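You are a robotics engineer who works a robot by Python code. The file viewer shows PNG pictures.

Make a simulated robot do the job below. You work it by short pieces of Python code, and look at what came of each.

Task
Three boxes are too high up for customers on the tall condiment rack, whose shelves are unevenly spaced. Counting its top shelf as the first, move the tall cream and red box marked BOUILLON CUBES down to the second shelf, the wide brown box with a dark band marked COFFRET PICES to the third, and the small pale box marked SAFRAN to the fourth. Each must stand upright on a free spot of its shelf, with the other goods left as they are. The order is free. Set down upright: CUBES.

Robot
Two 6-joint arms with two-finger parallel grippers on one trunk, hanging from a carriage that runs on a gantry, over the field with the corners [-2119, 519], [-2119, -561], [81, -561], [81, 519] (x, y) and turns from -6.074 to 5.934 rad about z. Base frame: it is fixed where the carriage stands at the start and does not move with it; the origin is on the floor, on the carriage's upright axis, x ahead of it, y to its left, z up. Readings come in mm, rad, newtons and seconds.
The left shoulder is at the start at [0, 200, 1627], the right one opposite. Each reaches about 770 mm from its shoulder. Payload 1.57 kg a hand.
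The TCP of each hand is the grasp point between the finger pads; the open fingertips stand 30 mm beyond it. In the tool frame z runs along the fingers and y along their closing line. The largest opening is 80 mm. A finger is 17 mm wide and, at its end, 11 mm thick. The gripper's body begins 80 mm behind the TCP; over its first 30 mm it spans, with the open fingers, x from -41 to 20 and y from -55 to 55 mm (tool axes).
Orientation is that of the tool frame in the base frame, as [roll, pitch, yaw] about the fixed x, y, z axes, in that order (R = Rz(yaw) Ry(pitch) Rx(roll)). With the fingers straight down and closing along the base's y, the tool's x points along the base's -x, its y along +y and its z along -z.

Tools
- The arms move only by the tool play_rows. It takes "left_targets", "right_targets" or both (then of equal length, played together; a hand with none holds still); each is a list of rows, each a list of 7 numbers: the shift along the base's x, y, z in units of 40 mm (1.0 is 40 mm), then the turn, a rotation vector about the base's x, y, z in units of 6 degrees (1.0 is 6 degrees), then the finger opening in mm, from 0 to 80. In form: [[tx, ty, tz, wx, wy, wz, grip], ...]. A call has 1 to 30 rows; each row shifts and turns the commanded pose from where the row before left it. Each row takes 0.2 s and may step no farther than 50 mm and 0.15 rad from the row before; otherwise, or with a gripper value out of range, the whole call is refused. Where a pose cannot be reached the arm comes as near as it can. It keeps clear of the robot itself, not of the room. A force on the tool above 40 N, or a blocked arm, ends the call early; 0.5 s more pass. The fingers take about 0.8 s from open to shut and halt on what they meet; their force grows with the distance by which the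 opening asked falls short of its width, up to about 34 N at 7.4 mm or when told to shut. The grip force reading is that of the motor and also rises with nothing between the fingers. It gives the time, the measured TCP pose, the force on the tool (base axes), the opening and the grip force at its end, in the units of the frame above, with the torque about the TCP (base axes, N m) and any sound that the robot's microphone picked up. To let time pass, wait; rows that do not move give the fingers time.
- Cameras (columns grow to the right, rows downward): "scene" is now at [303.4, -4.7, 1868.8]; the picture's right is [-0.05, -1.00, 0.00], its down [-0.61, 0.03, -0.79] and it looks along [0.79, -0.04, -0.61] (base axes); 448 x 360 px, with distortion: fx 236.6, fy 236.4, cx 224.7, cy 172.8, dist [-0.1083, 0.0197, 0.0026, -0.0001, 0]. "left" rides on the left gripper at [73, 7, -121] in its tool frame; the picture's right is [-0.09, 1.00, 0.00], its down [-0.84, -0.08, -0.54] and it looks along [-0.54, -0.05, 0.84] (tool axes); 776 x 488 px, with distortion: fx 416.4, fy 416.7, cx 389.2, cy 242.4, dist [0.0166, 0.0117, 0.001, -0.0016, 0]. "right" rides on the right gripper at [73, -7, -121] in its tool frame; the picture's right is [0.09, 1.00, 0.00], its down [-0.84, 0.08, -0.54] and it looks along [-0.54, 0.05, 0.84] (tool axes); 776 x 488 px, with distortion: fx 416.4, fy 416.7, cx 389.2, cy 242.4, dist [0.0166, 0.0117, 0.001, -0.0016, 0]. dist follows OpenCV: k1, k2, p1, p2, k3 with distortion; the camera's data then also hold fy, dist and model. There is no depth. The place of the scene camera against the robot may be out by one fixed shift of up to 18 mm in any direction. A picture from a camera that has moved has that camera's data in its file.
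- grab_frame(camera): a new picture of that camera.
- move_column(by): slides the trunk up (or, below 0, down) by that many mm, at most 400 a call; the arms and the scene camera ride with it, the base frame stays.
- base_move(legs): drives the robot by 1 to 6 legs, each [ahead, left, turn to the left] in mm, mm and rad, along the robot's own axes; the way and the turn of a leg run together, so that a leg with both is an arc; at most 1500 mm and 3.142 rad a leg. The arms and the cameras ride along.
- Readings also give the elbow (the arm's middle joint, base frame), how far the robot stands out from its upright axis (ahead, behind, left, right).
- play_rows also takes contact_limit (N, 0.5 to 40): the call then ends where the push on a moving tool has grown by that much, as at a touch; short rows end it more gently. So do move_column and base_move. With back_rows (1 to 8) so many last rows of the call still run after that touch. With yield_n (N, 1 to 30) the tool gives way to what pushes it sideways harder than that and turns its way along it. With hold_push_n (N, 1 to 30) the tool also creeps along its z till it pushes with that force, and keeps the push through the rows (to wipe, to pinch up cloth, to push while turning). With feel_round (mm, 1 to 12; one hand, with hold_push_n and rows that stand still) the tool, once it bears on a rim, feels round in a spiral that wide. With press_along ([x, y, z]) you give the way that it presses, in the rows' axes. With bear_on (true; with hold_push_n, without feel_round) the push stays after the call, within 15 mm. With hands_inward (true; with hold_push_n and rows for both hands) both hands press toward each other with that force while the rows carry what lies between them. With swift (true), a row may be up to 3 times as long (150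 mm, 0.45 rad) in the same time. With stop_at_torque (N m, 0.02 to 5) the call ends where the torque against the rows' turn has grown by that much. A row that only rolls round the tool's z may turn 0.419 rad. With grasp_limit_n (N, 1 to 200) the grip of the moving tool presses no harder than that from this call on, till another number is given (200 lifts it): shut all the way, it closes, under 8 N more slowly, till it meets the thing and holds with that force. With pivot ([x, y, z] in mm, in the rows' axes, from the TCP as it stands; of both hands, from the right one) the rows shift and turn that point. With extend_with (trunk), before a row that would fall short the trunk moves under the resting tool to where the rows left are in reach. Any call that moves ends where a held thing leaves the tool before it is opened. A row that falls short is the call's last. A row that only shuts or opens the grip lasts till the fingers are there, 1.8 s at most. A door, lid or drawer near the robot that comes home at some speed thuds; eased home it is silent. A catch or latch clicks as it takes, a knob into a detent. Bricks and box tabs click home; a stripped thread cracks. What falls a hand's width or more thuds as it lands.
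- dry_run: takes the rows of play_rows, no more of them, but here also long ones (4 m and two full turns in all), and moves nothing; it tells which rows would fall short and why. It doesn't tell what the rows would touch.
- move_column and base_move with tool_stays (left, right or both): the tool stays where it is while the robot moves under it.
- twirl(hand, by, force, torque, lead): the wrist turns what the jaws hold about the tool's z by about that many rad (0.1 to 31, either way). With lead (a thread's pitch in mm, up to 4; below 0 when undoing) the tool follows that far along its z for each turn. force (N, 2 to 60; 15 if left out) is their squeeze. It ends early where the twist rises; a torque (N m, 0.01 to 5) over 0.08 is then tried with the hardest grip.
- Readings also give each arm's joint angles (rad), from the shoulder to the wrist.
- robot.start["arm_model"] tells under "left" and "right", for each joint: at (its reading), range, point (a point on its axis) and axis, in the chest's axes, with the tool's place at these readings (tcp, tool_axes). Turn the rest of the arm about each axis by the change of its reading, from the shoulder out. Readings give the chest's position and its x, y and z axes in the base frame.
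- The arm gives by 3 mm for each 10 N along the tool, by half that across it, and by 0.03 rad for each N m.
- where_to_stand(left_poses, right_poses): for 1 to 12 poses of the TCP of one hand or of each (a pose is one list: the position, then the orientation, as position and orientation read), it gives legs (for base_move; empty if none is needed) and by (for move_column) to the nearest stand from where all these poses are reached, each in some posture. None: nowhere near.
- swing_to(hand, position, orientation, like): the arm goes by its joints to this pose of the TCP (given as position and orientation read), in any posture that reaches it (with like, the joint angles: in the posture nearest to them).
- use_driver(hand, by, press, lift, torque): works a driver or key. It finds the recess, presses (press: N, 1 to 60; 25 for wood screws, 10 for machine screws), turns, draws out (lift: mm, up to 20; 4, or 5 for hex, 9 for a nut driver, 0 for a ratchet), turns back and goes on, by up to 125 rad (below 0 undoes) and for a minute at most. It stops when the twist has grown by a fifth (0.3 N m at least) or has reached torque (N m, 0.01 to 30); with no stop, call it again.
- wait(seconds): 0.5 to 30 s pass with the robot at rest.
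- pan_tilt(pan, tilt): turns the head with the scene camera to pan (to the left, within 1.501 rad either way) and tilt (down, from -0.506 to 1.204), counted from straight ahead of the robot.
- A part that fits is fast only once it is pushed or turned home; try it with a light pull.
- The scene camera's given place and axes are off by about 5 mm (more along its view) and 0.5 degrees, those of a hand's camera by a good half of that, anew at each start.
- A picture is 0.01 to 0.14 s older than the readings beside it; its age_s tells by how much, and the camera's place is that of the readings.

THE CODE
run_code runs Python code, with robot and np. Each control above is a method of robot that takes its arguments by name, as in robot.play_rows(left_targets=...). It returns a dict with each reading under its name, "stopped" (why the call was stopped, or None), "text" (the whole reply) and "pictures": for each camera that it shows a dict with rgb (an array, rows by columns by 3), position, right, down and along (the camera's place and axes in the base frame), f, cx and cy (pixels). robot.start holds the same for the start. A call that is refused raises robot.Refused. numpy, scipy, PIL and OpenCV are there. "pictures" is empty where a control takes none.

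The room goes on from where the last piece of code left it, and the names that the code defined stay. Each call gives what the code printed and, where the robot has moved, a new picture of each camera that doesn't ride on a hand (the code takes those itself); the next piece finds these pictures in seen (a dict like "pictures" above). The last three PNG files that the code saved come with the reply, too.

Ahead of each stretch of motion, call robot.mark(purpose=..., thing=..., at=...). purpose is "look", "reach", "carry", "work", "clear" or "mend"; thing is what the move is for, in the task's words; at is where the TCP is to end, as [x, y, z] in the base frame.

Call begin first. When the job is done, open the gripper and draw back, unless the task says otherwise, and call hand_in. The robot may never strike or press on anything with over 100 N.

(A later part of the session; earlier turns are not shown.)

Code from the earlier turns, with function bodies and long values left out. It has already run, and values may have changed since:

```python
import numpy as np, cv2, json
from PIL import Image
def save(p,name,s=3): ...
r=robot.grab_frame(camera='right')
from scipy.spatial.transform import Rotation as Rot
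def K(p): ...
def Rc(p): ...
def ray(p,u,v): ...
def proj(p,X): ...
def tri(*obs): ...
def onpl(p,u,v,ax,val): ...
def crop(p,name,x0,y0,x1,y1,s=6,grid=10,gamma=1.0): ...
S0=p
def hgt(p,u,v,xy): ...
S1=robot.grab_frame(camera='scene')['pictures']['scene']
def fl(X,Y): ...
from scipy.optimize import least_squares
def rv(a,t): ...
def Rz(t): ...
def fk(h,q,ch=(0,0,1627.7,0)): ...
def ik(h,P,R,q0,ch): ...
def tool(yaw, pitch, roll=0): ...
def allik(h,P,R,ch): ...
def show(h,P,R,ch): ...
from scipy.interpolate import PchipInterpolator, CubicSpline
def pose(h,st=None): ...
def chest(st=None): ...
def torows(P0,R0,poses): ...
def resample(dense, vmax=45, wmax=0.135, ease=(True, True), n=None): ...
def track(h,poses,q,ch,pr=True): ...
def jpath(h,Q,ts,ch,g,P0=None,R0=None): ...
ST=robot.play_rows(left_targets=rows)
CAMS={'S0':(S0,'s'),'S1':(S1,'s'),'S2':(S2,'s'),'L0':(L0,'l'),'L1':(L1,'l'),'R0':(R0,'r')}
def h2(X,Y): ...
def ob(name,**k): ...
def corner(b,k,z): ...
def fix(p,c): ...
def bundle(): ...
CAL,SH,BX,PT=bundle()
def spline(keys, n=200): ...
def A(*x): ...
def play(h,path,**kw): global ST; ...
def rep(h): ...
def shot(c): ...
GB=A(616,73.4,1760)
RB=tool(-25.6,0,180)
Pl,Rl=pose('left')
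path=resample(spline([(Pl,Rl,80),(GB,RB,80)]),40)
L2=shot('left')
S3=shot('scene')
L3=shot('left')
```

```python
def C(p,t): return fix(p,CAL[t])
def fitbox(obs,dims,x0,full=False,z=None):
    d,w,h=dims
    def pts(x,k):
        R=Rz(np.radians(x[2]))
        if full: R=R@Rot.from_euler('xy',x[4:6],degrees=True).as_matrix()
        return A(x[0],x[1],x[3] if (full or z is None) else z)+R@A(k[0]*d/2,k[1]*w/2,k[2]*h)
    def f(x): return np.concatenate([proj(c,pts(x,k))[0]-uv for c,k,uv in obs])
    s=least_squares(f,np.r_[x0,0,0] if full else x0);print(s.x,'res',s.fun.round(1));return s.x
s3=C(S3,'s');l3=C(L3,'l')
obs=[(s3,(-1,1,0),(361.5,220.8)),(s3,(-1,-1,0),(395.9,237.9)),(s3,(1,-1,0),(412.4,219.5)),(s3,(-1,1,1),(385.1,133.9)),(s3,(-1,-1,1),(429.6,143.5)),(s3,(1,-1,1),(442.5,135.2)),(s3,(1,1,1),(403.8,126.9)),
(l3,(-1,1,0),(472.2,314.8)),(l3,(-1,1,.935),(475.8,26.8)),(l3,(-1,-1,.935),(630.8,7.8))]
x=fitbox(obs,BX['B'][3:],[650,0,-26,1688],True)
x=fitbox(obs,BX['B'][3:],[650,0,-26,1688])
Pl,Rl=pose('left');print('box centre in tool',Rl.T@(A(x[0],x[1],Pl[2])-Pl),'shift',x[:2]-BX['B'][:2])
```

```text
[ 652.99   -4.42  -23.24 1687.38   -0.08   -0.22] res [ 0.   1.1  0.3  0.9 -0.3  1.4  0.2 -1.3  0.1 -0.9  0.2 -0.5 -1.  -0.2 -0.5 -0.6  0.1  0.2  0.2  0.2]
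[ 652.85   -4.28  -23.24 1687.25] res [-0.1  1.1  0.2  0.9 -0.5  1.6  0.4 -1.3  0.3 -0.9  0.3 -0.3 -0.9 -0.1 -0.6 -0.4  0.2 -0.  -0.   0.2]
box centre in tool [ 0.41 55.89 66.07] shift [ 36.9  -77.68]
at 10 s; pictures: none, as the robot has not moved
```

```python
GB=A(652.9,-4.3,1758);RB=tool(-28.5,0,180)
robot.mark(purpose='mend',thing='BOUILLON CUBES box',at=[float(v) for v in GB])
Pl,Rl=pose('left')
PRE=GB-84*RB[:,2]
keys=[(Pl,Rl,80),(Pl-15*Rl[:,2]+8*Rl[:,1],Rl,80),(PRE,RB,80)]
path=resample(spline(keys),22)
track('left',path+[(GB,RB,80)],ST['left_joint angles'],chest())
play('left',path)
L4=shot('left');S4=shot('scene');save(L4,'a.png',1)
```

```text
[ 609.   75. 1757.] tip [ 636.   62. 1757.] q [-0.07  1.2   1.59 -2.73  1.25 -0.14] el [ 294.  180. 1549.] wr [ 407.  173. 1758.] 
[ 592.   69. 1758.] tip [ 619.   56. 1757.] q [-0.08  1.18  1.68 -2.75  1.31 -0.11] el [ 292.  176. 1542.] wr [ 390.  168. 1758.] 
[ 583.   53. 1758.] tip [ 609.   40. 1758.] q [-0.11  1.17  1.71 -2.77  1.33 -0.1 ] el [ 290.  167. 1540.] wr [ 383.  156. 1758.] 
[ 580.   41. 1758.] tip [ 606.   27. 1758.] q [-0.14  1.17  1.71 -2.78  1.33 -0.09] el [ 289.  160. 1540.] wr [ 381.  147. 1758.] 
[ 579.   36. 1758.] tip [ 605.   21. 1758.] q [-0.15  1.17  1.71 -2.78  1.32 -0.09] el [ 289.  157. 1540.] wr [ 381.  143. 1758.] 
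[ 653.   -4. 1758.] tip [ 679.  -19. 1758.] q [-0.21  1.32  1.2  -2.79  0.98 -0.2 ] el [ 296.  137. 1586.] wr [ 455.  103. 1758.] 
t 11.1 stopped None left [ 578.6   36.4 1760.7] yaw -27.9 pitch -0.3 roll 0.1 F [0.1, 0.0, -0.6] T [0.0, 0.0, 0.03] open 80.2 grip 0.1 q [-0.15, 1.173, 0.0, 1.714, -2.793, 1.328, -0.086] []
at 11 s; pictures: scene, a.png
```

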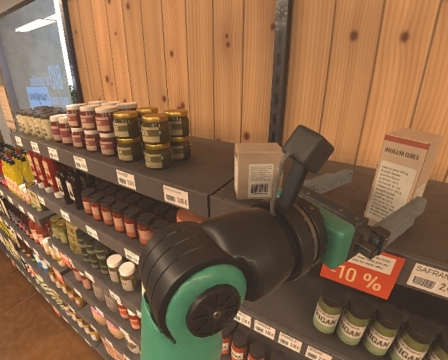

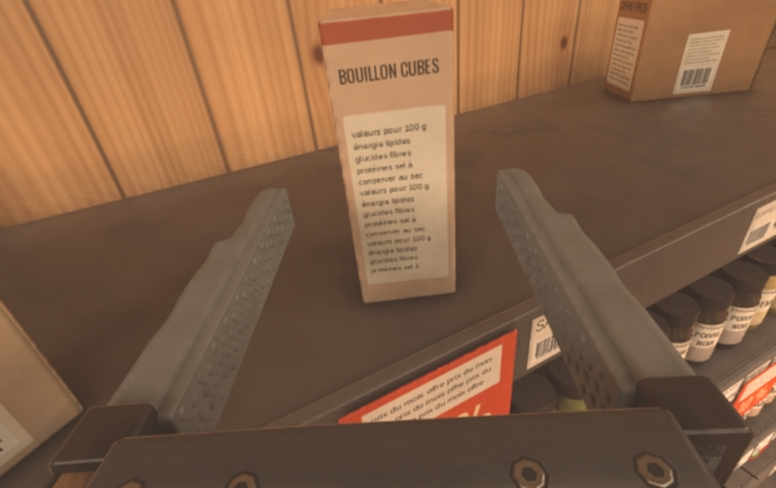

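```python
l4=C(L4,'l')
x=fitbox([(l4,(-1,1,0),(363,303)),(l4,(-1,-1,0),(455.5,292.5)),(l4,(-1,1,1),(319,23)),(l4,(-1,-1,1),(453,8))],BX['B'][3:],[650,0,-26,1688])
CMD={'left':(A(579.6,36.2,1760.8),pose('left')[1]),'right':pose('right')}
def play(h,path,**kw):
    global ST
    P,R=CMD[h];Pm,Rm=pose(h)
    if np.linalg.norm(P-Pm)>6: P,R=Pm,Rm
    rows=torows(P,R,path)
    ST=robot.play_rows(**{h+'_targets':rows},**kw);rep(h)
    CMD[h]=pose(h) if ST['stopped'] else path[-1][:2]
    return ST
robot.mark(purpose='reach',thing='BOUILLON CUBES box',at=[float(v) for v in GB])
RB=tool(-28,0,180)
path=resample(spline([(*CMD['left'],80),(GB,RB,80)]),30)
play('left',path)
L5=shot('left');save(L5,'a.png',1)
```

```text
[ 653.87   -3.68  -24.09 1684.62] res [ 1.1 -0.  -0.3  0.1 -0.4 -0.3 -0.1  0.2]
t 12.6 stopped None left [ 652.5   -3.5 1757.7] yaw -28.2 pitch -0.0 roll 0.1 F [0.1, 0.0, -0.7] T [0.01, 0.0, 0.0] open 80.2 grip 0.1 q [-0.211, 1.319, 0.0, 1.208, -2.801, 0.983, -0.192] []
at 13 s; pictures: scene, a.png
```

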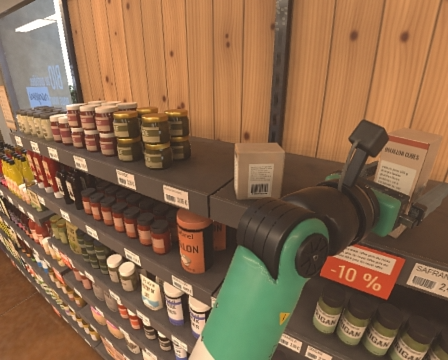

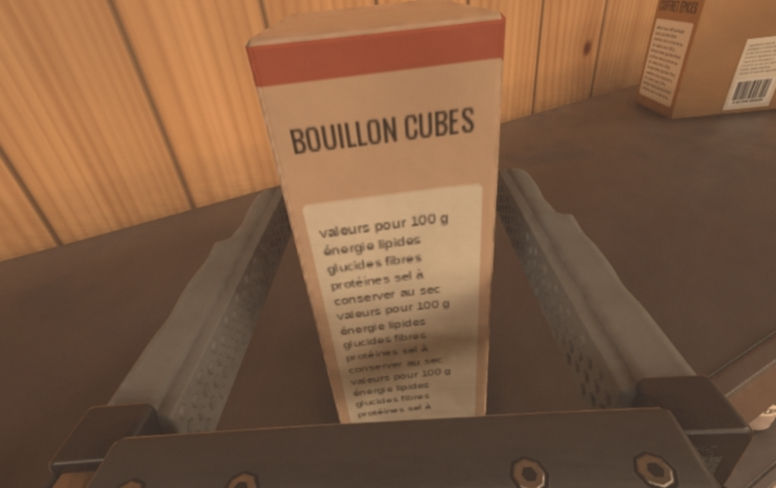

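```python
play('left',[(*CMD['left'],0)],grasp_limit_n=20)
L6=shot('left');save(L6,'a.png',1)
s0=C(S0,'s');s1=C(S1,'s');XF=579.5
for n,(u,v) in dict(s1top=(26,154),s1bot=(38,179),s1top_b=(300,147),s1bot_b=(300,170.5),s2top=(86,257),s2bot=(90,267),s2top_b=(300,247),s3top=(124,312),s3b=(300,304),s4=(143,340),s4b=(300,332)).items():
    print(n,onpl(s0,u,v,0,XF))
print(tri((s0,86,257),(s1,212,295)),onpl(s1,212,295,0,XF))
print('s2 jar',onpl(s0,196,240,2,1440),onpl(s0,185,232,2,1440),'can',onpl(s0,57,246,2,1440),onpl(s0,70,238,2,1440),onpl(s1,209,265,2,1440),onpl(s1,225,249,2,1440))
crop(S0,'b.png',40,170,230,330,6,gamma=.7)
```

```text
t 14.2 stopped None left [ 652.6   -3.7 1757.7] yaw -28.2 pitch -0.1 roll 0.2 F [0.1, -0.5, -0.3] T [0.03, -0.02, 0.0] open 49.1 grip 20.9 q [-0.211, 1.319, 0.0, 1.208, -2.801, 0.983, -0.192] []
s1top [ 579.5  265.4 1691.2]
s1bot [ 579.5  268.8 1645. ]
s1top_b [ 579.5 -129.2 1687.2]
s1bot_b [ 579.5 -137.7 1644.5]
s2top [ 579.5  268.3 1435.1]
s2bot [ 579.5  274.1 1396.4]
s2top_b [ 579.5 -180.6 1441.4]
s3top [ 579.5  265.8 1154.1]
s3b [ 579.5 -246.1 1146.9]
s4 [579.5 269.1 901.7]
s4b [ 579.5 -305.4  885.6]
(array([ 586.1,  273.6, 1427.2]), [[0.1, -0.6], [-0.3, 0.5]]) [ 579.5  268.2 1439.5]
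s2 jar [ 611.9   38.1 1440. ] [ 634.6   63.2 1440. ] can [ 604.4  342.6 1440. ] [ 625.6  321.9 1440. ] [ 649.6  323.5 1440. ] [ 720.8  319.  1440. ]
at 14 s; pictures: scene, a.png, b.png
```

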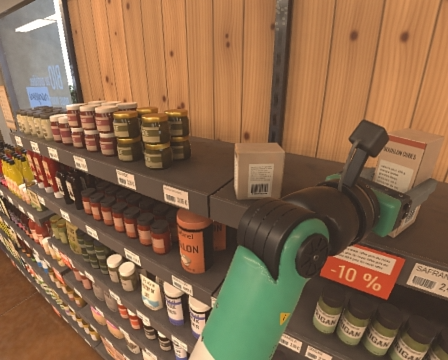

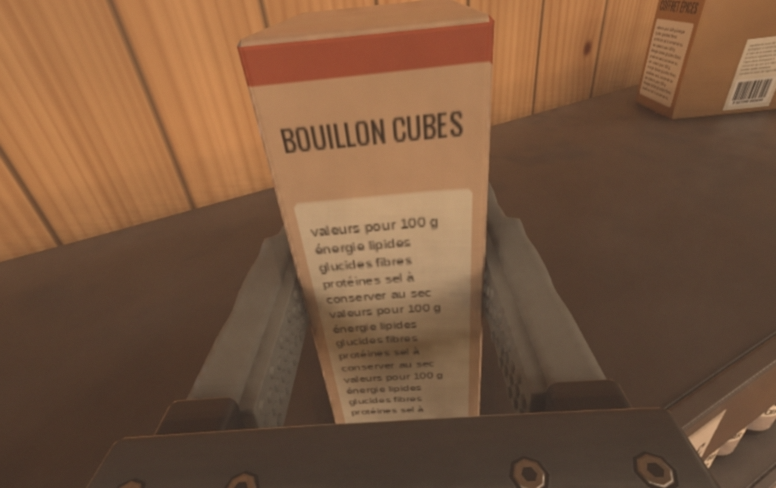

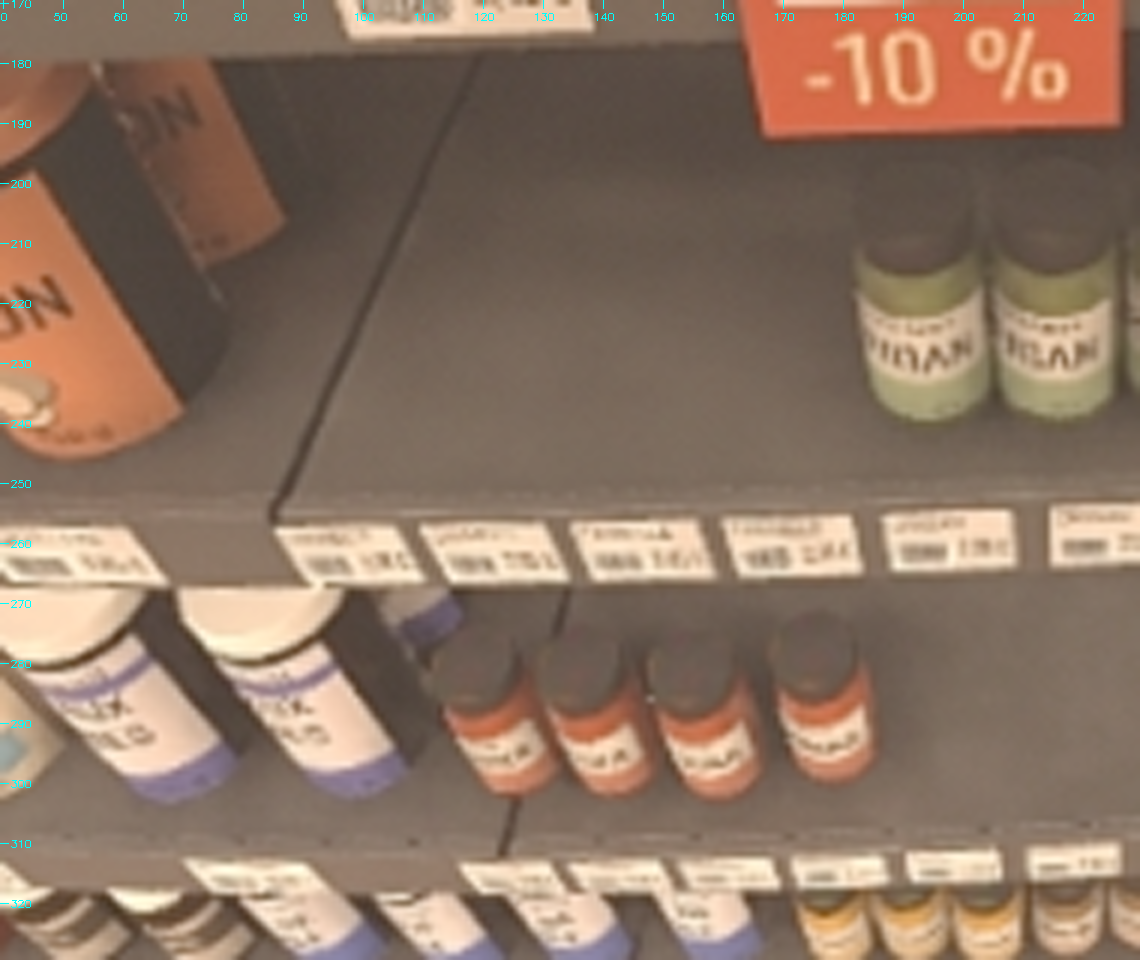

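```python
Pl,Rl=CMD['left']
T=lambda y,p=0: tool(y,p,180)
PB=A(642,180,1508)
keys=[(Pl,Rl,0),(Pl+[-6,3,18],Rl,0),(A(570,55,1780),T(-28),0),(A(512,110,1755),T(-26),0),(A(500,160,1670),T(-21),0),(A(505,192,1575),T(-14),0),(A(555,194,1538),T(-12),0),(A(625,184,1534),T(-11),0),(PB+[0,0,14],T(-11),0)]
path=resample(spline(keys),40,.1)
Qs=track('left',path,ST['left_joint angles'],chest())
for P,R,g in path: print(round(max((P+R@A(0,s*25,34))[0] for s in(-1,1))),round(P[2]-70),round(P[2]+65),end=' | ')
print(robot.dry_run(left_targets=torows(Pl,Rl,path))['text'])
```

```text
[ 648.   -2. 1775.] tip [ 675.  -16. 1775.] q [-0.21  1.36  1.21 -2.81  1.02 -0.18] el [ 297.  136. 1596.] wr [ 450.  104. 1775.] 
[ 617.   19. 1779.] tip [ 643.    5. 1779.] q [-0.18  1.29  1.44 -2.8   1.18 -0.13] el [ 296.  146. 1577.] wr [ 418.  125. 1779.] 
[ 586.   42. 1780.] tip [ 612.   28. 1780.] q [-0.13  1.24  1.64 -2.77  1.33 -0.09] el [ 295.  160. 1561.] wr [ 387.  148. 1780.] 
[ 555.   67. 1778.] tip [ 582.   53. 1778.] q [-0.08  1.2   1.81 -2.73  1.46 -0.05] el [ 294.  177. 1549.] wr [ 356.  172. 1778.] 
[ 527.   91. 1768.] tip [ 554.   77. 1768.] q [-0.02  1.15  1.98 -2.69  1.56 -0.01] el [ 290.  194. 1533.] wr [ 326.  193. 1768.] 
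[ 509.  118. 1748.] tip [ 536.  105. 1748.] q [ 0.05  1.07  2.11 -2.65  1.6   0.02] el [ 282.  213. 1512.] wr [ 306.  215. 1748.] 
[ 503.  139. 1716.] tip [ 531.  127. 1716.] q [ 0.1   0.96  2.19 -2.63  1.58  0.  ] el [ 266.  226. 1480.] wr [ 297.  229. 1716.] 
[ 500.  155. 1681.] tip [ 528.  144. 1681.] q [ 0.13  0.83  2.25 -2.63  1.52 -0.03] el [ 244.  232. 1448.] wr [ 291.  238. 1681.] 
[ 500.  171. 1645.] tip [ 529.  161. 1645.] q [ 0.16  0.7   2.28 -2.64  1.43 -0.07] el [ 219.  234. 1418.] wr [ 288.  245. 1645.] 
[ 502.  184. 1609.] tip [ 531.  176. 1609.] q [ 0.17  0.58  2.29 -2.67  1.32 -0.12] el [ 191.  232. 1392.] wr [ 286.  248. 1609.] 
[ 506.  192. 1571.] tip [ 535.  185. 1571.] q [ 0.16  0.46  2.26 -2.71  1.18 -0.17] el [ 162.  226. 1371.] wr [ 288.  246. 1571.] 
[ 534.  194. 1545.] tip [ 564.  187. 1545.] q [ 0.14  0.44  2.12 -2.72  1.03 -0.23] el [ 158.  221. 1368.] wr [ 315.  242. 1545.] 
[ 572.  193. 1537.] tip [ 601.  187. 1537.] q [ 0.11  0.51  1.93 -2.74  0.91 -0.26] el [ 175.  219. 1379.] wr [ 351.  238. 1537.] 
[ 610.  187. 1535.] tip [ 639.  181. 1535.] q [ 0.08  0.6   1.74 -2.76  0.81 -0.27] el [ 198.  215. 1396.] wr [ 389.  230. 1535.] 
[ 634.  182. 1530.] tip [ 663.  176. 1530.] q [ 0.06  0.65  1.61 -2.75  0.72 -0.3 ] el [ 210.  212. 1407.] wr [ 413.  225. 1530.] 
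[ 642.  180. 1522.] tip [ 671.  174. 1522.] q [ 0.06  0.66  1.54 -2.74  0.68 -0.32] el [ 213.  211. 1409.] wr [ 421.  223. 1522.] 
690 1705 1840 | 658 1709 1844 | 627 1710 1845 | 597 1708 1843 | 568 1698 1833 | 551 1678 1813 | 544 1646 1781 | 541 1611 1746 | 541 1575 1710 | 542 1539 1674 | 545 1501 1636 | 573 1475 1610 | 610 1467 1602 | 648 1465 1600 | 672 1460 1595 | 680 1452 1587 | every row is in reach
at 14 s; pictures: scene
```

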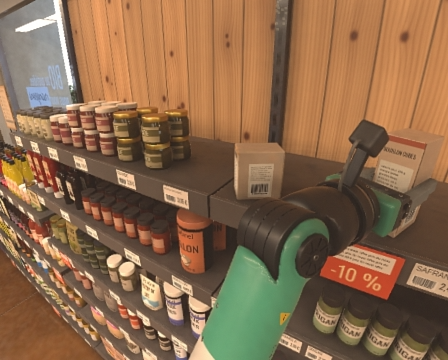

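```python
keys=[(Pl,Rl,0),(Pl+[-5,3,18],Rl,0),(A(565,58,1782),T(-28),0),(A(508,108,1760),T(-26),0),(A(499,160,1670),T(-21),0),(A(503,192,1572),T(-14),0),(A(555,194,1538),T(-11),0),(A(625,184,1534),T(-10),0),(PB+[0,0,14],T(-10),0)]
path=resample(spline(keys),40,.1)
robot.mark(purpose='carry',thing='BOUILLON CUBES box to the second shelf',at=[float(v) for v in PB])
play('left',path)
L7=shot('left');S5=shot('scene');save(L7,'a.png',1);crop(S5,'b.png',150,170,400,360,5,20,.8)
```

```text
t 18.1 stopped None left [ 640.6  178.  1519.6] yaw -10.3 pitch 0.2 roll 0.0 F [0.5, -0.2, -1.4] T [-0.02, 0.02, 0.03] open 49.1 grip 19.9 q [0.047, 0.654, 0.0, 1.559, -2.768, 0.681, -0.297] []
at 18 s; pictures: scene, a.png, b.png
```

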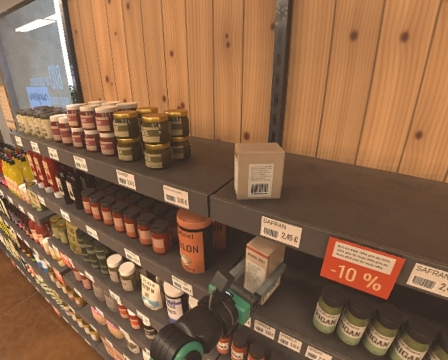

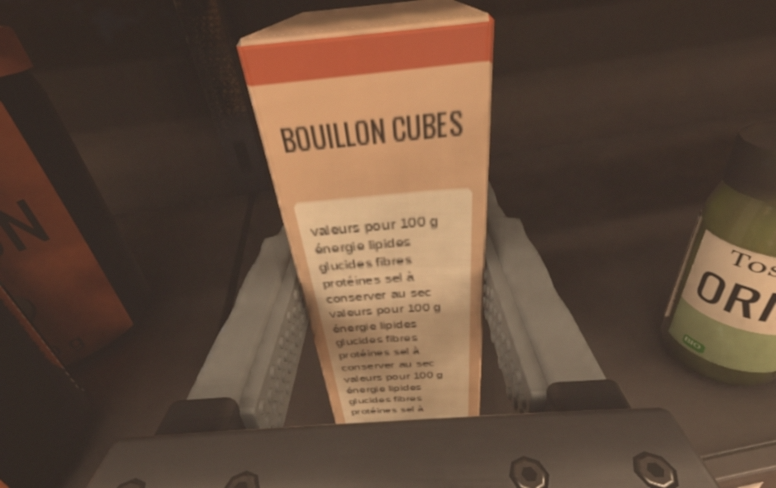

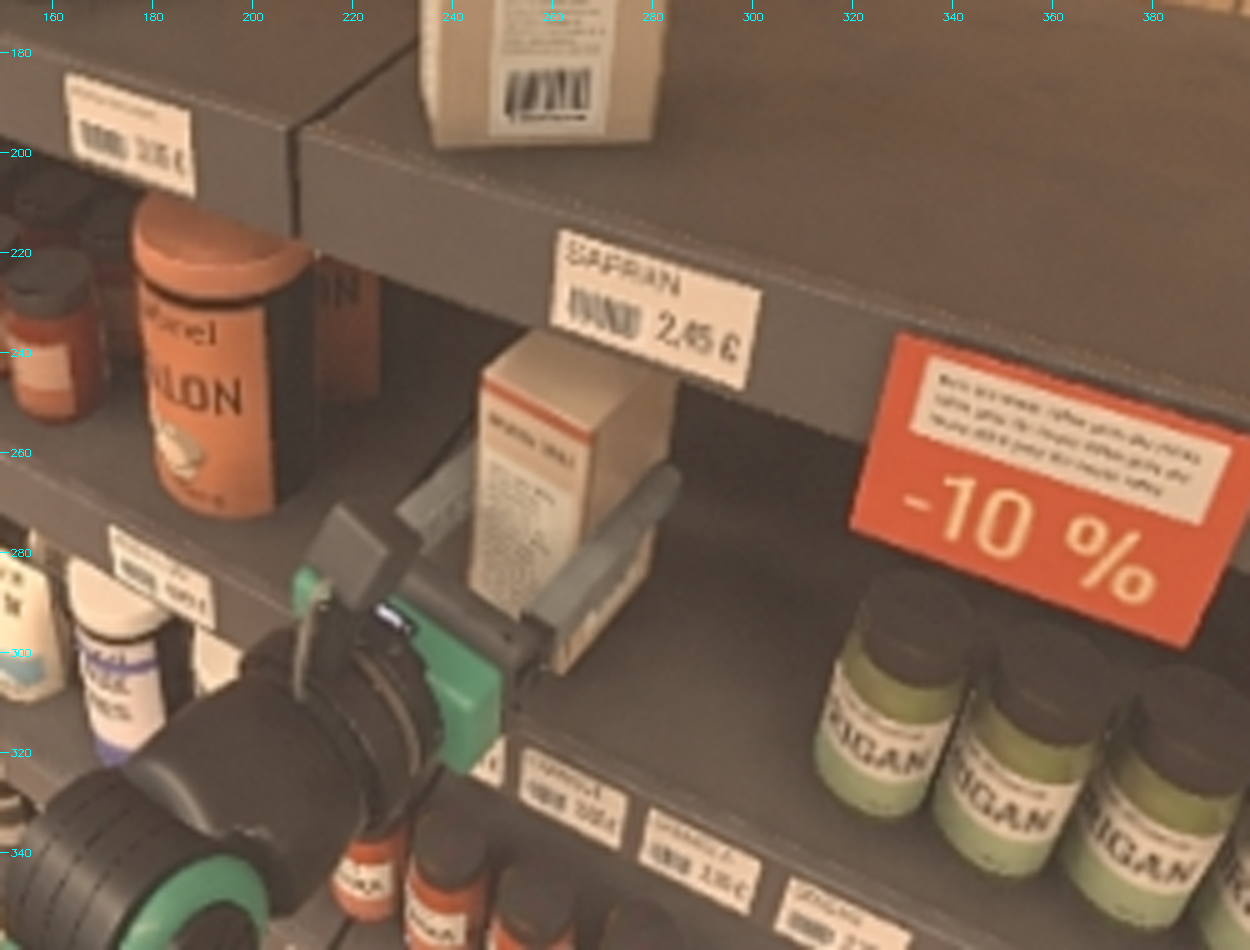

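```python
Pl,Rl=CMD['left']
path=[(Pl-[0,0,d],Rl,0) for d in (4,8,11,14,17,20,23,26)]
play('left',path,contact_limit=4)
print(ST['text'][:400])
L8=shot('left');save(L8,'a.png',1)
```

```text
t 20.0 stopped stopped in row 7 (left hand): the force on the tool changed by as much as was asked; the commanded pose now lies on the row's line, as far along as the tool got left [ 640.6  179.8 1507.5] yaw -10.5 pitch -0.1 roll 0.1 F [0.5, -0.3, -0.2] T [0.0, 0.04, -0.06] open 49.1 grip 19.6 q [0.051, 0.634, 0.0, 1.532, -2.74, 0.634, -0.33] []
t: 20.0
left_position: [640.6, 179.8, 1507.5]
left_orientation: [0.581, -1.568, 2.378]
left_wrist_force: [0.5, -0.3, -0.2]
left_wrist_torque: [0.0, 0.04, -0.06]
left_opening: 49.1
left_gripper_force: 19.6
left_joint angles: [0.051, 0.634, 0.0, 1.532, -2.74, 0.634, -0.33]
left_elbow: [207.5, 210.8, 1403.3]
right_position: [360.9, -220.1, 998.9]
right_orientation: [-3.14, 0.0, 3.141]
right_wrist_for
at 20 s; pictures: scene, a.png
```

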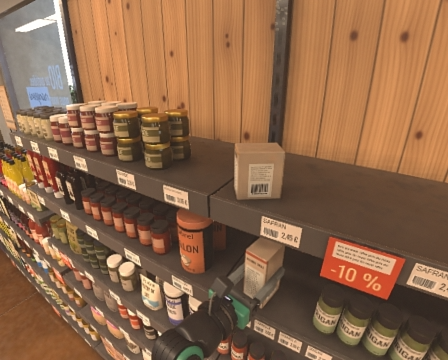

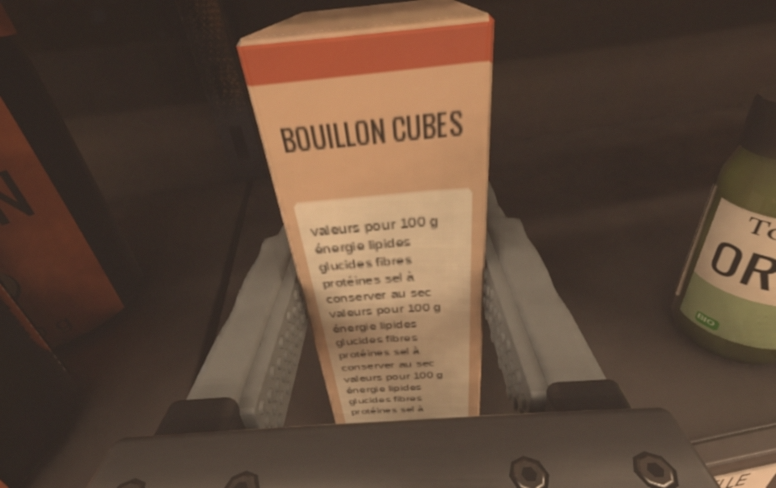

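```python
Pl,Rl=CMD['left']
GS=A(637.9,206.3,1733);RS=T(-54,15)
PRES=GS-105*RS[:,2];P1=PRES-[75,0,0]
back=Pl-118*Rl[:,2]+[0,0,6]
keys=[(Pl,Rl,80),(Pl-70*Rl[:,2]+[0,0,2],Rl,80),(back+[0,2,8],T(-13,1),80),(A(503,235,1610),T(-28,6),80),(A(500,275,1710),T(-47,12),80),(P1,RS,80)]
path=resample(spline(keys),42,.12)
Qs=track('left',path,ST['left_joint angles'],chest())
print([ (round(max((P+R@A(8,s*51,30))[0] for s in(-1,1))),round(P[2])) for P,R,g in path])
print(robot.dry_run(left_targets=torows(Pl,Rl,path))['text'])
ch2=(75,0,1627.7,0)
track('left',[(PRES,RS,80),(GS,RS,80)],Qs[-1],ch2)
robot.mark(purpose='clear',thing='BOUILLON CUBES box',at=[float(v) for v in back])
play('left',[(Pl,Rl,80)])
L9=shot('left');save(L9,'a.png',1)
```

```text
[ 622.  183. 1508.] tip [ 652.  177. 1508.] q [ 0.06  0.58  1.64 -2.75  0.68 -0.31] el [ 193.  211. 1392.] wr [ 401.  224. 1507.] 
[ 581.  191. 1509.] tip [ 610.  185. 1509.] q [ 0.09  0.47  1.86 -2.75  0.79 -0.28] el [ 166.  214. 1372.] wr [ 360.  231. 1508.] 
[ 540.  198. 1514.] tip [ 570.  192. 1514.] q [ 0.14  0.38  2.05 -2.71  0.92 -0.27] el [ 143.  219. 1359.] wr [ 320.  243. 1516.] 
[ 514.  212. 1541.] tip [ 543.  203. 1540.] q [ 0.25  0.43  2.16 -2.55  1.14 -0.3 ] el [ 152.  238. 1366.] wr [ 299.  275. 1550.] 
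[ 506.  225. 1580.] tip [ 534.  213. 1577.] q [ 0.36  0.59  2.15 -2.36  1.35 -0.28] el [ 183.  268. 1394.] wr [ 299.  312. 1597.] 
[ 503.  238. 1617.] tip [ 529.  223. 1614.] q [ 0.45  0.76  2.05 -2.18  1.49 -0.27] el [ 210.  300. 1431.] wr [ 308.  347. 1643.] 
[ 501.  252. 1651.] tip [ 525.  234. 1646.] q [ 0.52  0.92  1.89 -2.02  1.58 -0.3 ] el [ 228.  329. 1472.] wr [ 321.  382. 1684.] 
[ 500.  266. 1684.] tip [ 522.  246. 1678.] q [ 0.57  1.09  1.68 -1.88  1.65 -0.36] el [ 239.  353. 1517.] wr [ 337.  415. 1725.] 
[ 500.  279. 1722.] tip [ 520.  257. 1715.] q [ 0.6   1.28  1.41 -1.77  1.72 -0.45] el [ 247.  369. 1574.] wr [ 356.  444. 1771.] 
[ 502.  286. 1748.] tip [ 520.  262. 1741.] q [ 0.61  1.42  1.19 -1.73  1.76 -0.53] el [ 250.  374. 1617.] wr [ 369.  458. 1804.] 
[ 503.  288. 1760.] tip [ 520.  265. 1752.] q [ 0.61  1.5   1.08 -1.73  1.78 -0.58] el [ 249.  375. 1638.] wr [ 376.  464. 1818.] 
[(661, 1508), (620, 1509), (580, 1514), (558, 1541), (554, 1580), (554, 1617), (556, 1651), (557, 1684), (559, 1722), (561, 1748), (563, 1760)]
every row is in reach
[ 578.  288. 1760.] tip [ 595.  265. 1752.] q [ 0.61  1.5   1.08 -1.73  1.78 -0.58] el [ 324.  375. 1639.] wr [ 451.  464. 1818.] 
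[ 638.  206. 1733.] tip [ 655.  183. 1725.] q [ 0.4   1.44  1.06 -1.91  1.65 -0.62] el [ 356.  317. 1623.] wr [ 510.  382. 1791.] 
t 20.7 stopped None left [ 640.6  179.8 1507.5] yaw -10.5 pitch -0.1 roll 0.1 F [0.1, -0.1, -0.6] T [0.01, -0.02, 0.01] open 80.2 grip 0.0 q [0.051, 0.632, 0.0, 1.532, -2.738, 0.632, -0.33] []
at 21 s; pictures: scene, a.png
```

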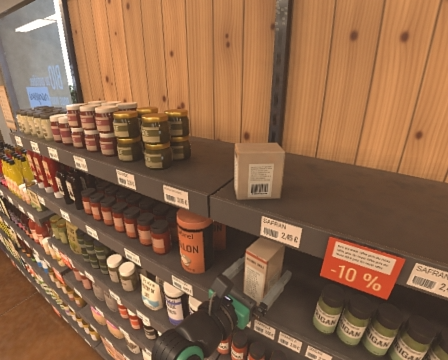

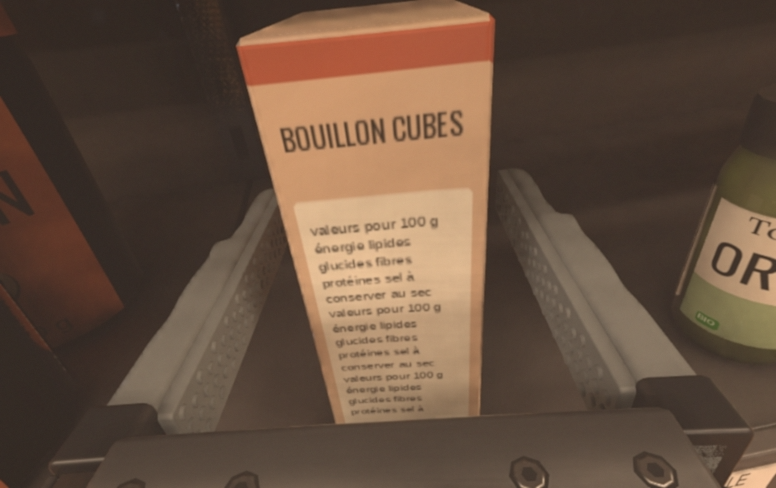

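```python
back=Pl-125*Rl[:,2]+[0,0,10]
play('left',resample(spline([(Pl,Rl,80),(Pl-70*Rl[:,2]+[0,0,2],Rl,80),(back,T(-12),80)]),44))
L10=shot('left');save(L10,'b.png',1)
P1=P1-[3,0,0]
robot.mark(purpose='reach',thing='SAFRAN box',at=[float(v) for v in GS])
keys=[(*CMD['left'],80),(A(501,235,1610),T(-28,6),80),(A(497,275,1710),T(-47,12),80),(P1,RS,80)]
play('left',resample(spline(keys),44,.13))
L11=shot('left');save(L11,'a.png',1)
```

```text
t 22.2 stopped None left [ 518.7  202.1 1516.9] yaw -11.6 pitch 0.2 roll 0.1 F [-0.1, 0.5, 0.1] T [0.01, 0.01, -0.01] open 80.2 grip 0.0 q [0.159, 0.335, 0.0, 2.14, -2.691, 0.956, -0.271] []
t 24.5 stopped None left [ 499.1  287.3 1759.5] yaw -53.9 pitch 15.3 roll -0.2 F [-0.2, 0.0, 0.9] T [0.0, -0.02, 0.01] open 80.2 grip 0.1 q [0.616, 1.487, 0.0, 1.108, -1.724, 1.789, -0.565] []
at 24 s; pictures: scene, b.png, a.png
```

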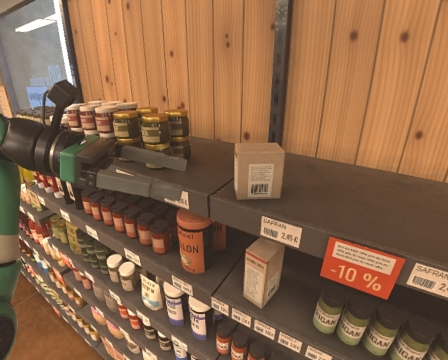

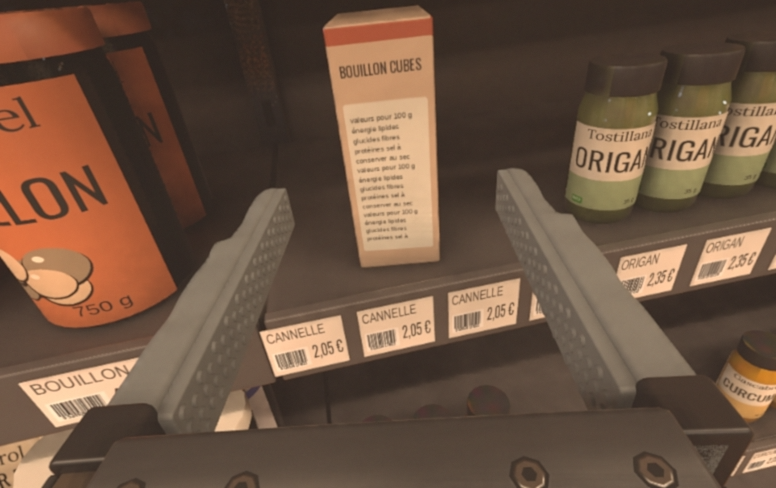

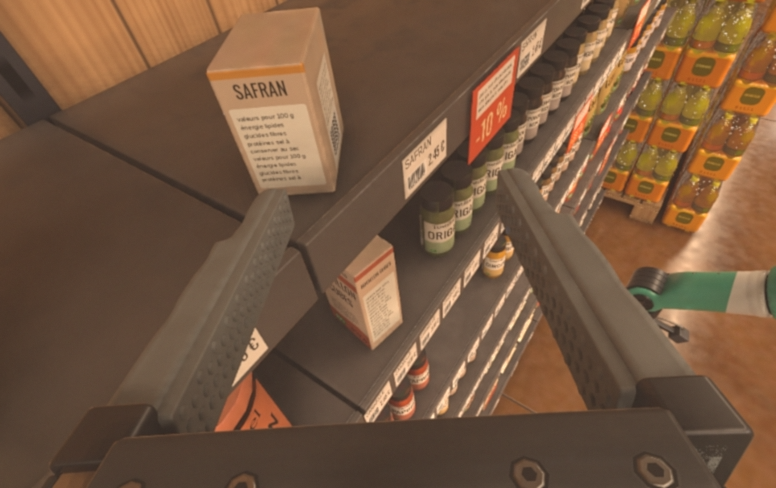

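```python
l11=C(L11,'l')
x=fitbox([(l11,(-1,-1,0),(335,192.5)),(l11,(1,-1,0),(343,130)),(l11,(-1,1,1),(206.5,72)),(l11,(-1,-1,1),(304,64)),(l11,(1,-1,1),(320,7)),(l11,(1,1,1),(243,13))],BX['S'][3:],[638,206,-54,1688])
print('pallet',onpl(l11,652,224,2,0),onpl(l11,695,232,2,0),onpl(l11,603,203,2,0))
l10=C(L10,'l')
x2=fitbox([(l10,(-1,1,0),(361,267)),(l10,(-1,-1,0),(439,261)),(l10,(-1,1,1),(324,29)),(l10,(-1,-1,1),(432,18))],BX['B'][3:],[640,180,-10,1438])
if np.linalg.norm(x[:2]-GS[:2])<8:
    ST=robot.base_move(legs=[[78,0,0]]);print(ST['text']);CMD['left']=pose('left');CMD['right']=pose('right')
    L12=shot('left');save(L12,'a.png',1)
```

```text
[ 635.58  207.58  -55.78 1688.24] res [ 0.7 -0.3  1.9 -1.8 -1.  -0.7 -0.4 -0.7  1.1  1.1 -1.5  2.4]
pallet [  297.2 -1821.7     0. ] [   90.5 -1866.3    -0. ] [  580.9 -1869.9     0. ]
[ 644.7   179.13  -11.45 1436.15] res [ 0.  -0.2  0.5 -0.1 -0.4  0.1  0.   0.1]
t: 25.7
left_position: [577.4, 287.1, 1760.4]
left_orientation: [-3.13, -1.305, -0.952]
left_wrist_force: [0.1, 0.3, -0.2]
left_wrist_torque: [0.01, 0.02, 0.02]
left_opening: 80.2
left_gripper_force: 0.0
left_joint angles: [0.616, 1.485, 0.0, 1.11, -1.724, 1.789, -0.564]
left_elbow: [326.0, 376.0, 1635.3]
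right_position: [437.8, -220.9, 999.7]
right_orientation: [-3.14, 0.0, 3.141]
right_wrist_force: [0.5, -0.8, -0.1]
right_wrist_torque: [0.04, -0.02, -0.02]
right_opening: 80.2
right_gripper_force: 0.0
right_joint angles: [0.058, 0.553, 0.0, 0.407, 0.0, -0.96, -0.058]
right_elbow: [265.1, -208.7, 1384.9]
trunk travel left (down, up): [-627.0, 9.0]
robot x, y, heading: [80.8, -4.1, 0.002]
stands out: [560.0, 94.0, 515.0, 275.0]
chest position: [78.6, 1.2, 1628.3]
chest axes: [[1.0, 0.0, 0.0], [0.0, 1.0, 0.0], [0.0, 0.0, 1.0]]
head pan, tilt: [0.552, 0.421]
at 26 s; pictures: scene, a.png
```

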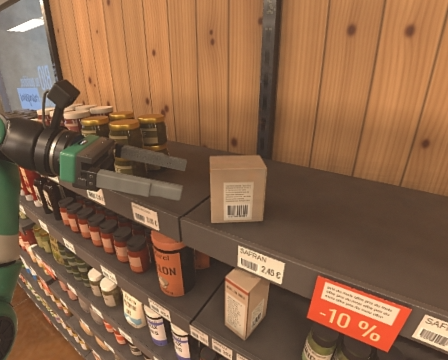

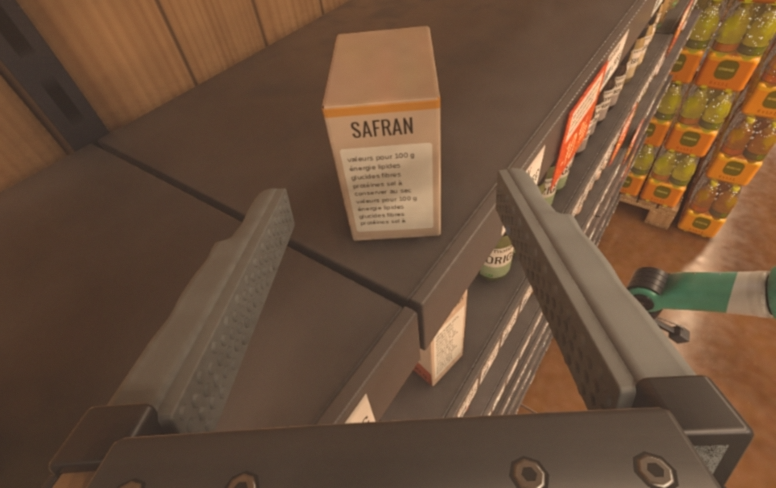

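```python
l12=C(L12,'l')
x=fitbox([(l12,(-1,-1,0),(441,235)),(l12,(-1,1,0),(353,240)),(l12,(-1,1,1),(322.5,105)),(l12,(-1,-1,1),(440.5,98)),(l12,(1,-1,1),(430,26)),(l12,(1,1,1),(337,34))],BX['S'][3:],[638,206,-54,1688])
GS=A((x[0]+637)/2,(x[1]+207)/2,1733);RS=T(-54.5,15)
robot.mark(purpose='reach',thing='SAFRAN box',at=[float(v) for v in GS])
play('left',resample(spline([(*CMD['left'],80),(GS,RS,80)]),28))
L13=shot('left');save(L13,'a.png',1)
```

```text
[ 635.96  207.99  -55.66 1689.12] res [-0.1 -0.1  0.2 -0.1 -0.7  1.3  0.  -1.4  0.2 -0.2  0.5  0.6]
t 27.4 stopped None left [ 637.2  207.6 1732.6] yaw -54.4 pitch 15.3 roll -0.2 F [0.6, -0.6, 0.1] T [-0.01, 0.03, 0.03] open 80.2 grip 0.1 q [0.405, 1.447, 0.0, 1.056, -1.899, 1.66, -0.627] []
at 27 s; pictures: scene, a.png
```

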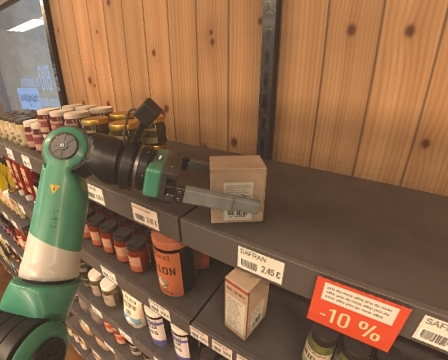

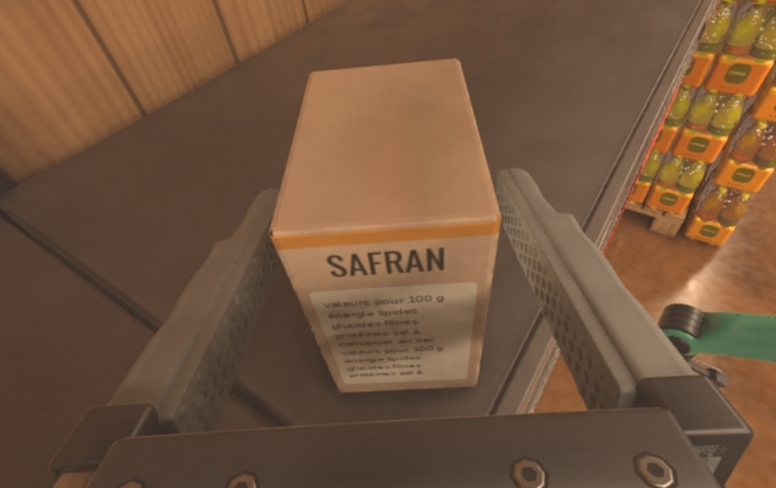

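```python
play('left',[(*CMD['left'],0)],grasp_limit_n=18)
L14=shot('left');S6=shot('scene');s6=C(S6,'s')
p_,r_,pts=fk('left',ST['left_joint angles'],chest())
crop(S6,'a.png',0,90,220,360,4,20)
im=np.array(Image.open('a.png'))
for i in (3,4,5,6):
    uv=proj(s6,pts[i])[0];print(i,pts[i],uv,np.linalg.norm(pts[i]-s6['position']));cv2.circle(im,(int((uv[0]+.5)*4),int((uv[1]-90+.5)*4)),5,(255,0,0),-1)
Image.fromarray(im).save('a.png')
ax=(pts[5]-pts[4])/np.linalg.norm(pts[5]-pts[4])
def rad(u,v):
    o,d=ray(s6,u,v);n=np.cross(d,ax);n/=np.linalg.norm(n)
    t=np.linalg.lstsq(np.array([ax,-d]).T,o-pts[5],rcond=None)[0]
    return round(float((o-pts[5])@n),1),round(float(t[0]))
for uv in [(44,150),(89,150),(37,190),(86,195),(28,230),(84,240),(18,275),(76,280)]: print(uv,rad(*uv))
save(L14,'b.png',1)
```

```text
t 29.2 stopped None left [ 637.8  209.1 1732.7] yaw -54.3 pitch 15.3 roll -0.2 F [-0.1, 0.1, 0.0] T [0.01, 0.0, 0.0] open 49.4 grip 16.9 q [0.403, 1.447, 0.0, 1.059, -1.901, 1.658, -0.625] []
3 [ 359.19  320.28 1624.07] [ 14.44 353.08] 369.4130206478946
4 [ 425.    348.38 1664.76] [ 50.11 275.45] 367.55686927037397
5 [ 512.27  385.6  1793.33] [ 74.21 151.19] 366.4230070098707
6 [ 551.57  330.67 1774.96] [125.59 162.01] 344.5441801868952
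(44, 150) (-34.7, -7)
(89, 150) (17.7, 6)
(37, 190) (-31.9, -58)
(86, 195) (25.3, -56)
(28, 230) (-32.3, -107)
(84, 240) (32.4, -114)
(18, 275) (-33.7, -159)
(76, 280) (30.2, -165)
at 29 s; pictures: scene, a.png, b.png
```

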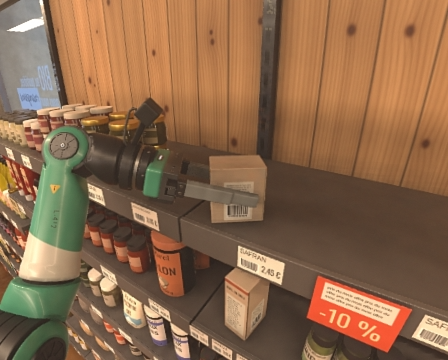

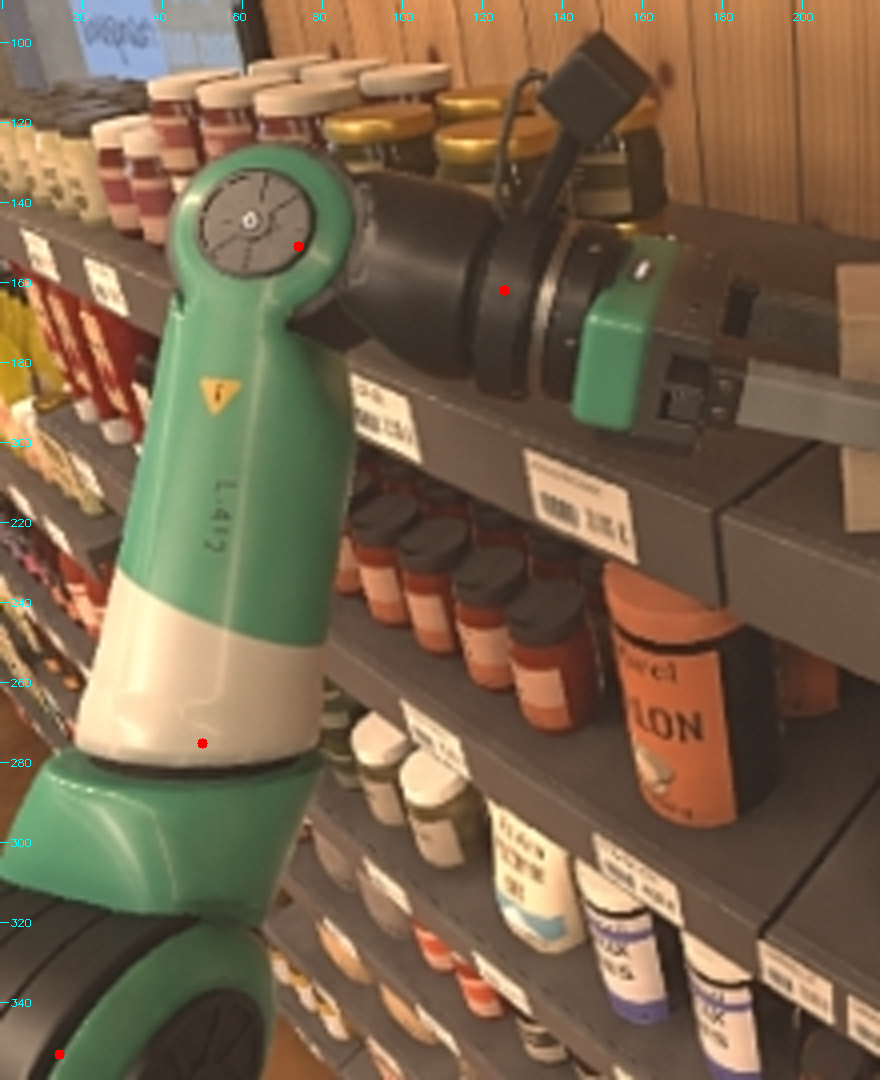

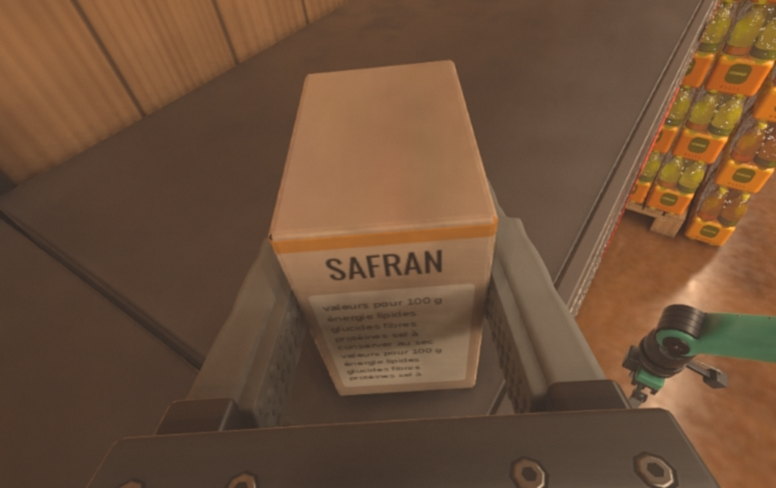

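```python
robot.mark(purpose='look',thing='COFFRET PICES box',at=[float(v) for v in pose('left')[0]])
ST=robot.pan_tilt(pan=-0.7,tilt=0.5)
S7=shot('scene');save(S7,'a.png',3)
crop(S7,'b.png',170,60,300,160,9)
crop(L4,'c.png',590,0,776,120,6)
```

```text
at 31 s; pictures: scene, a.png, b.png, c.png
```

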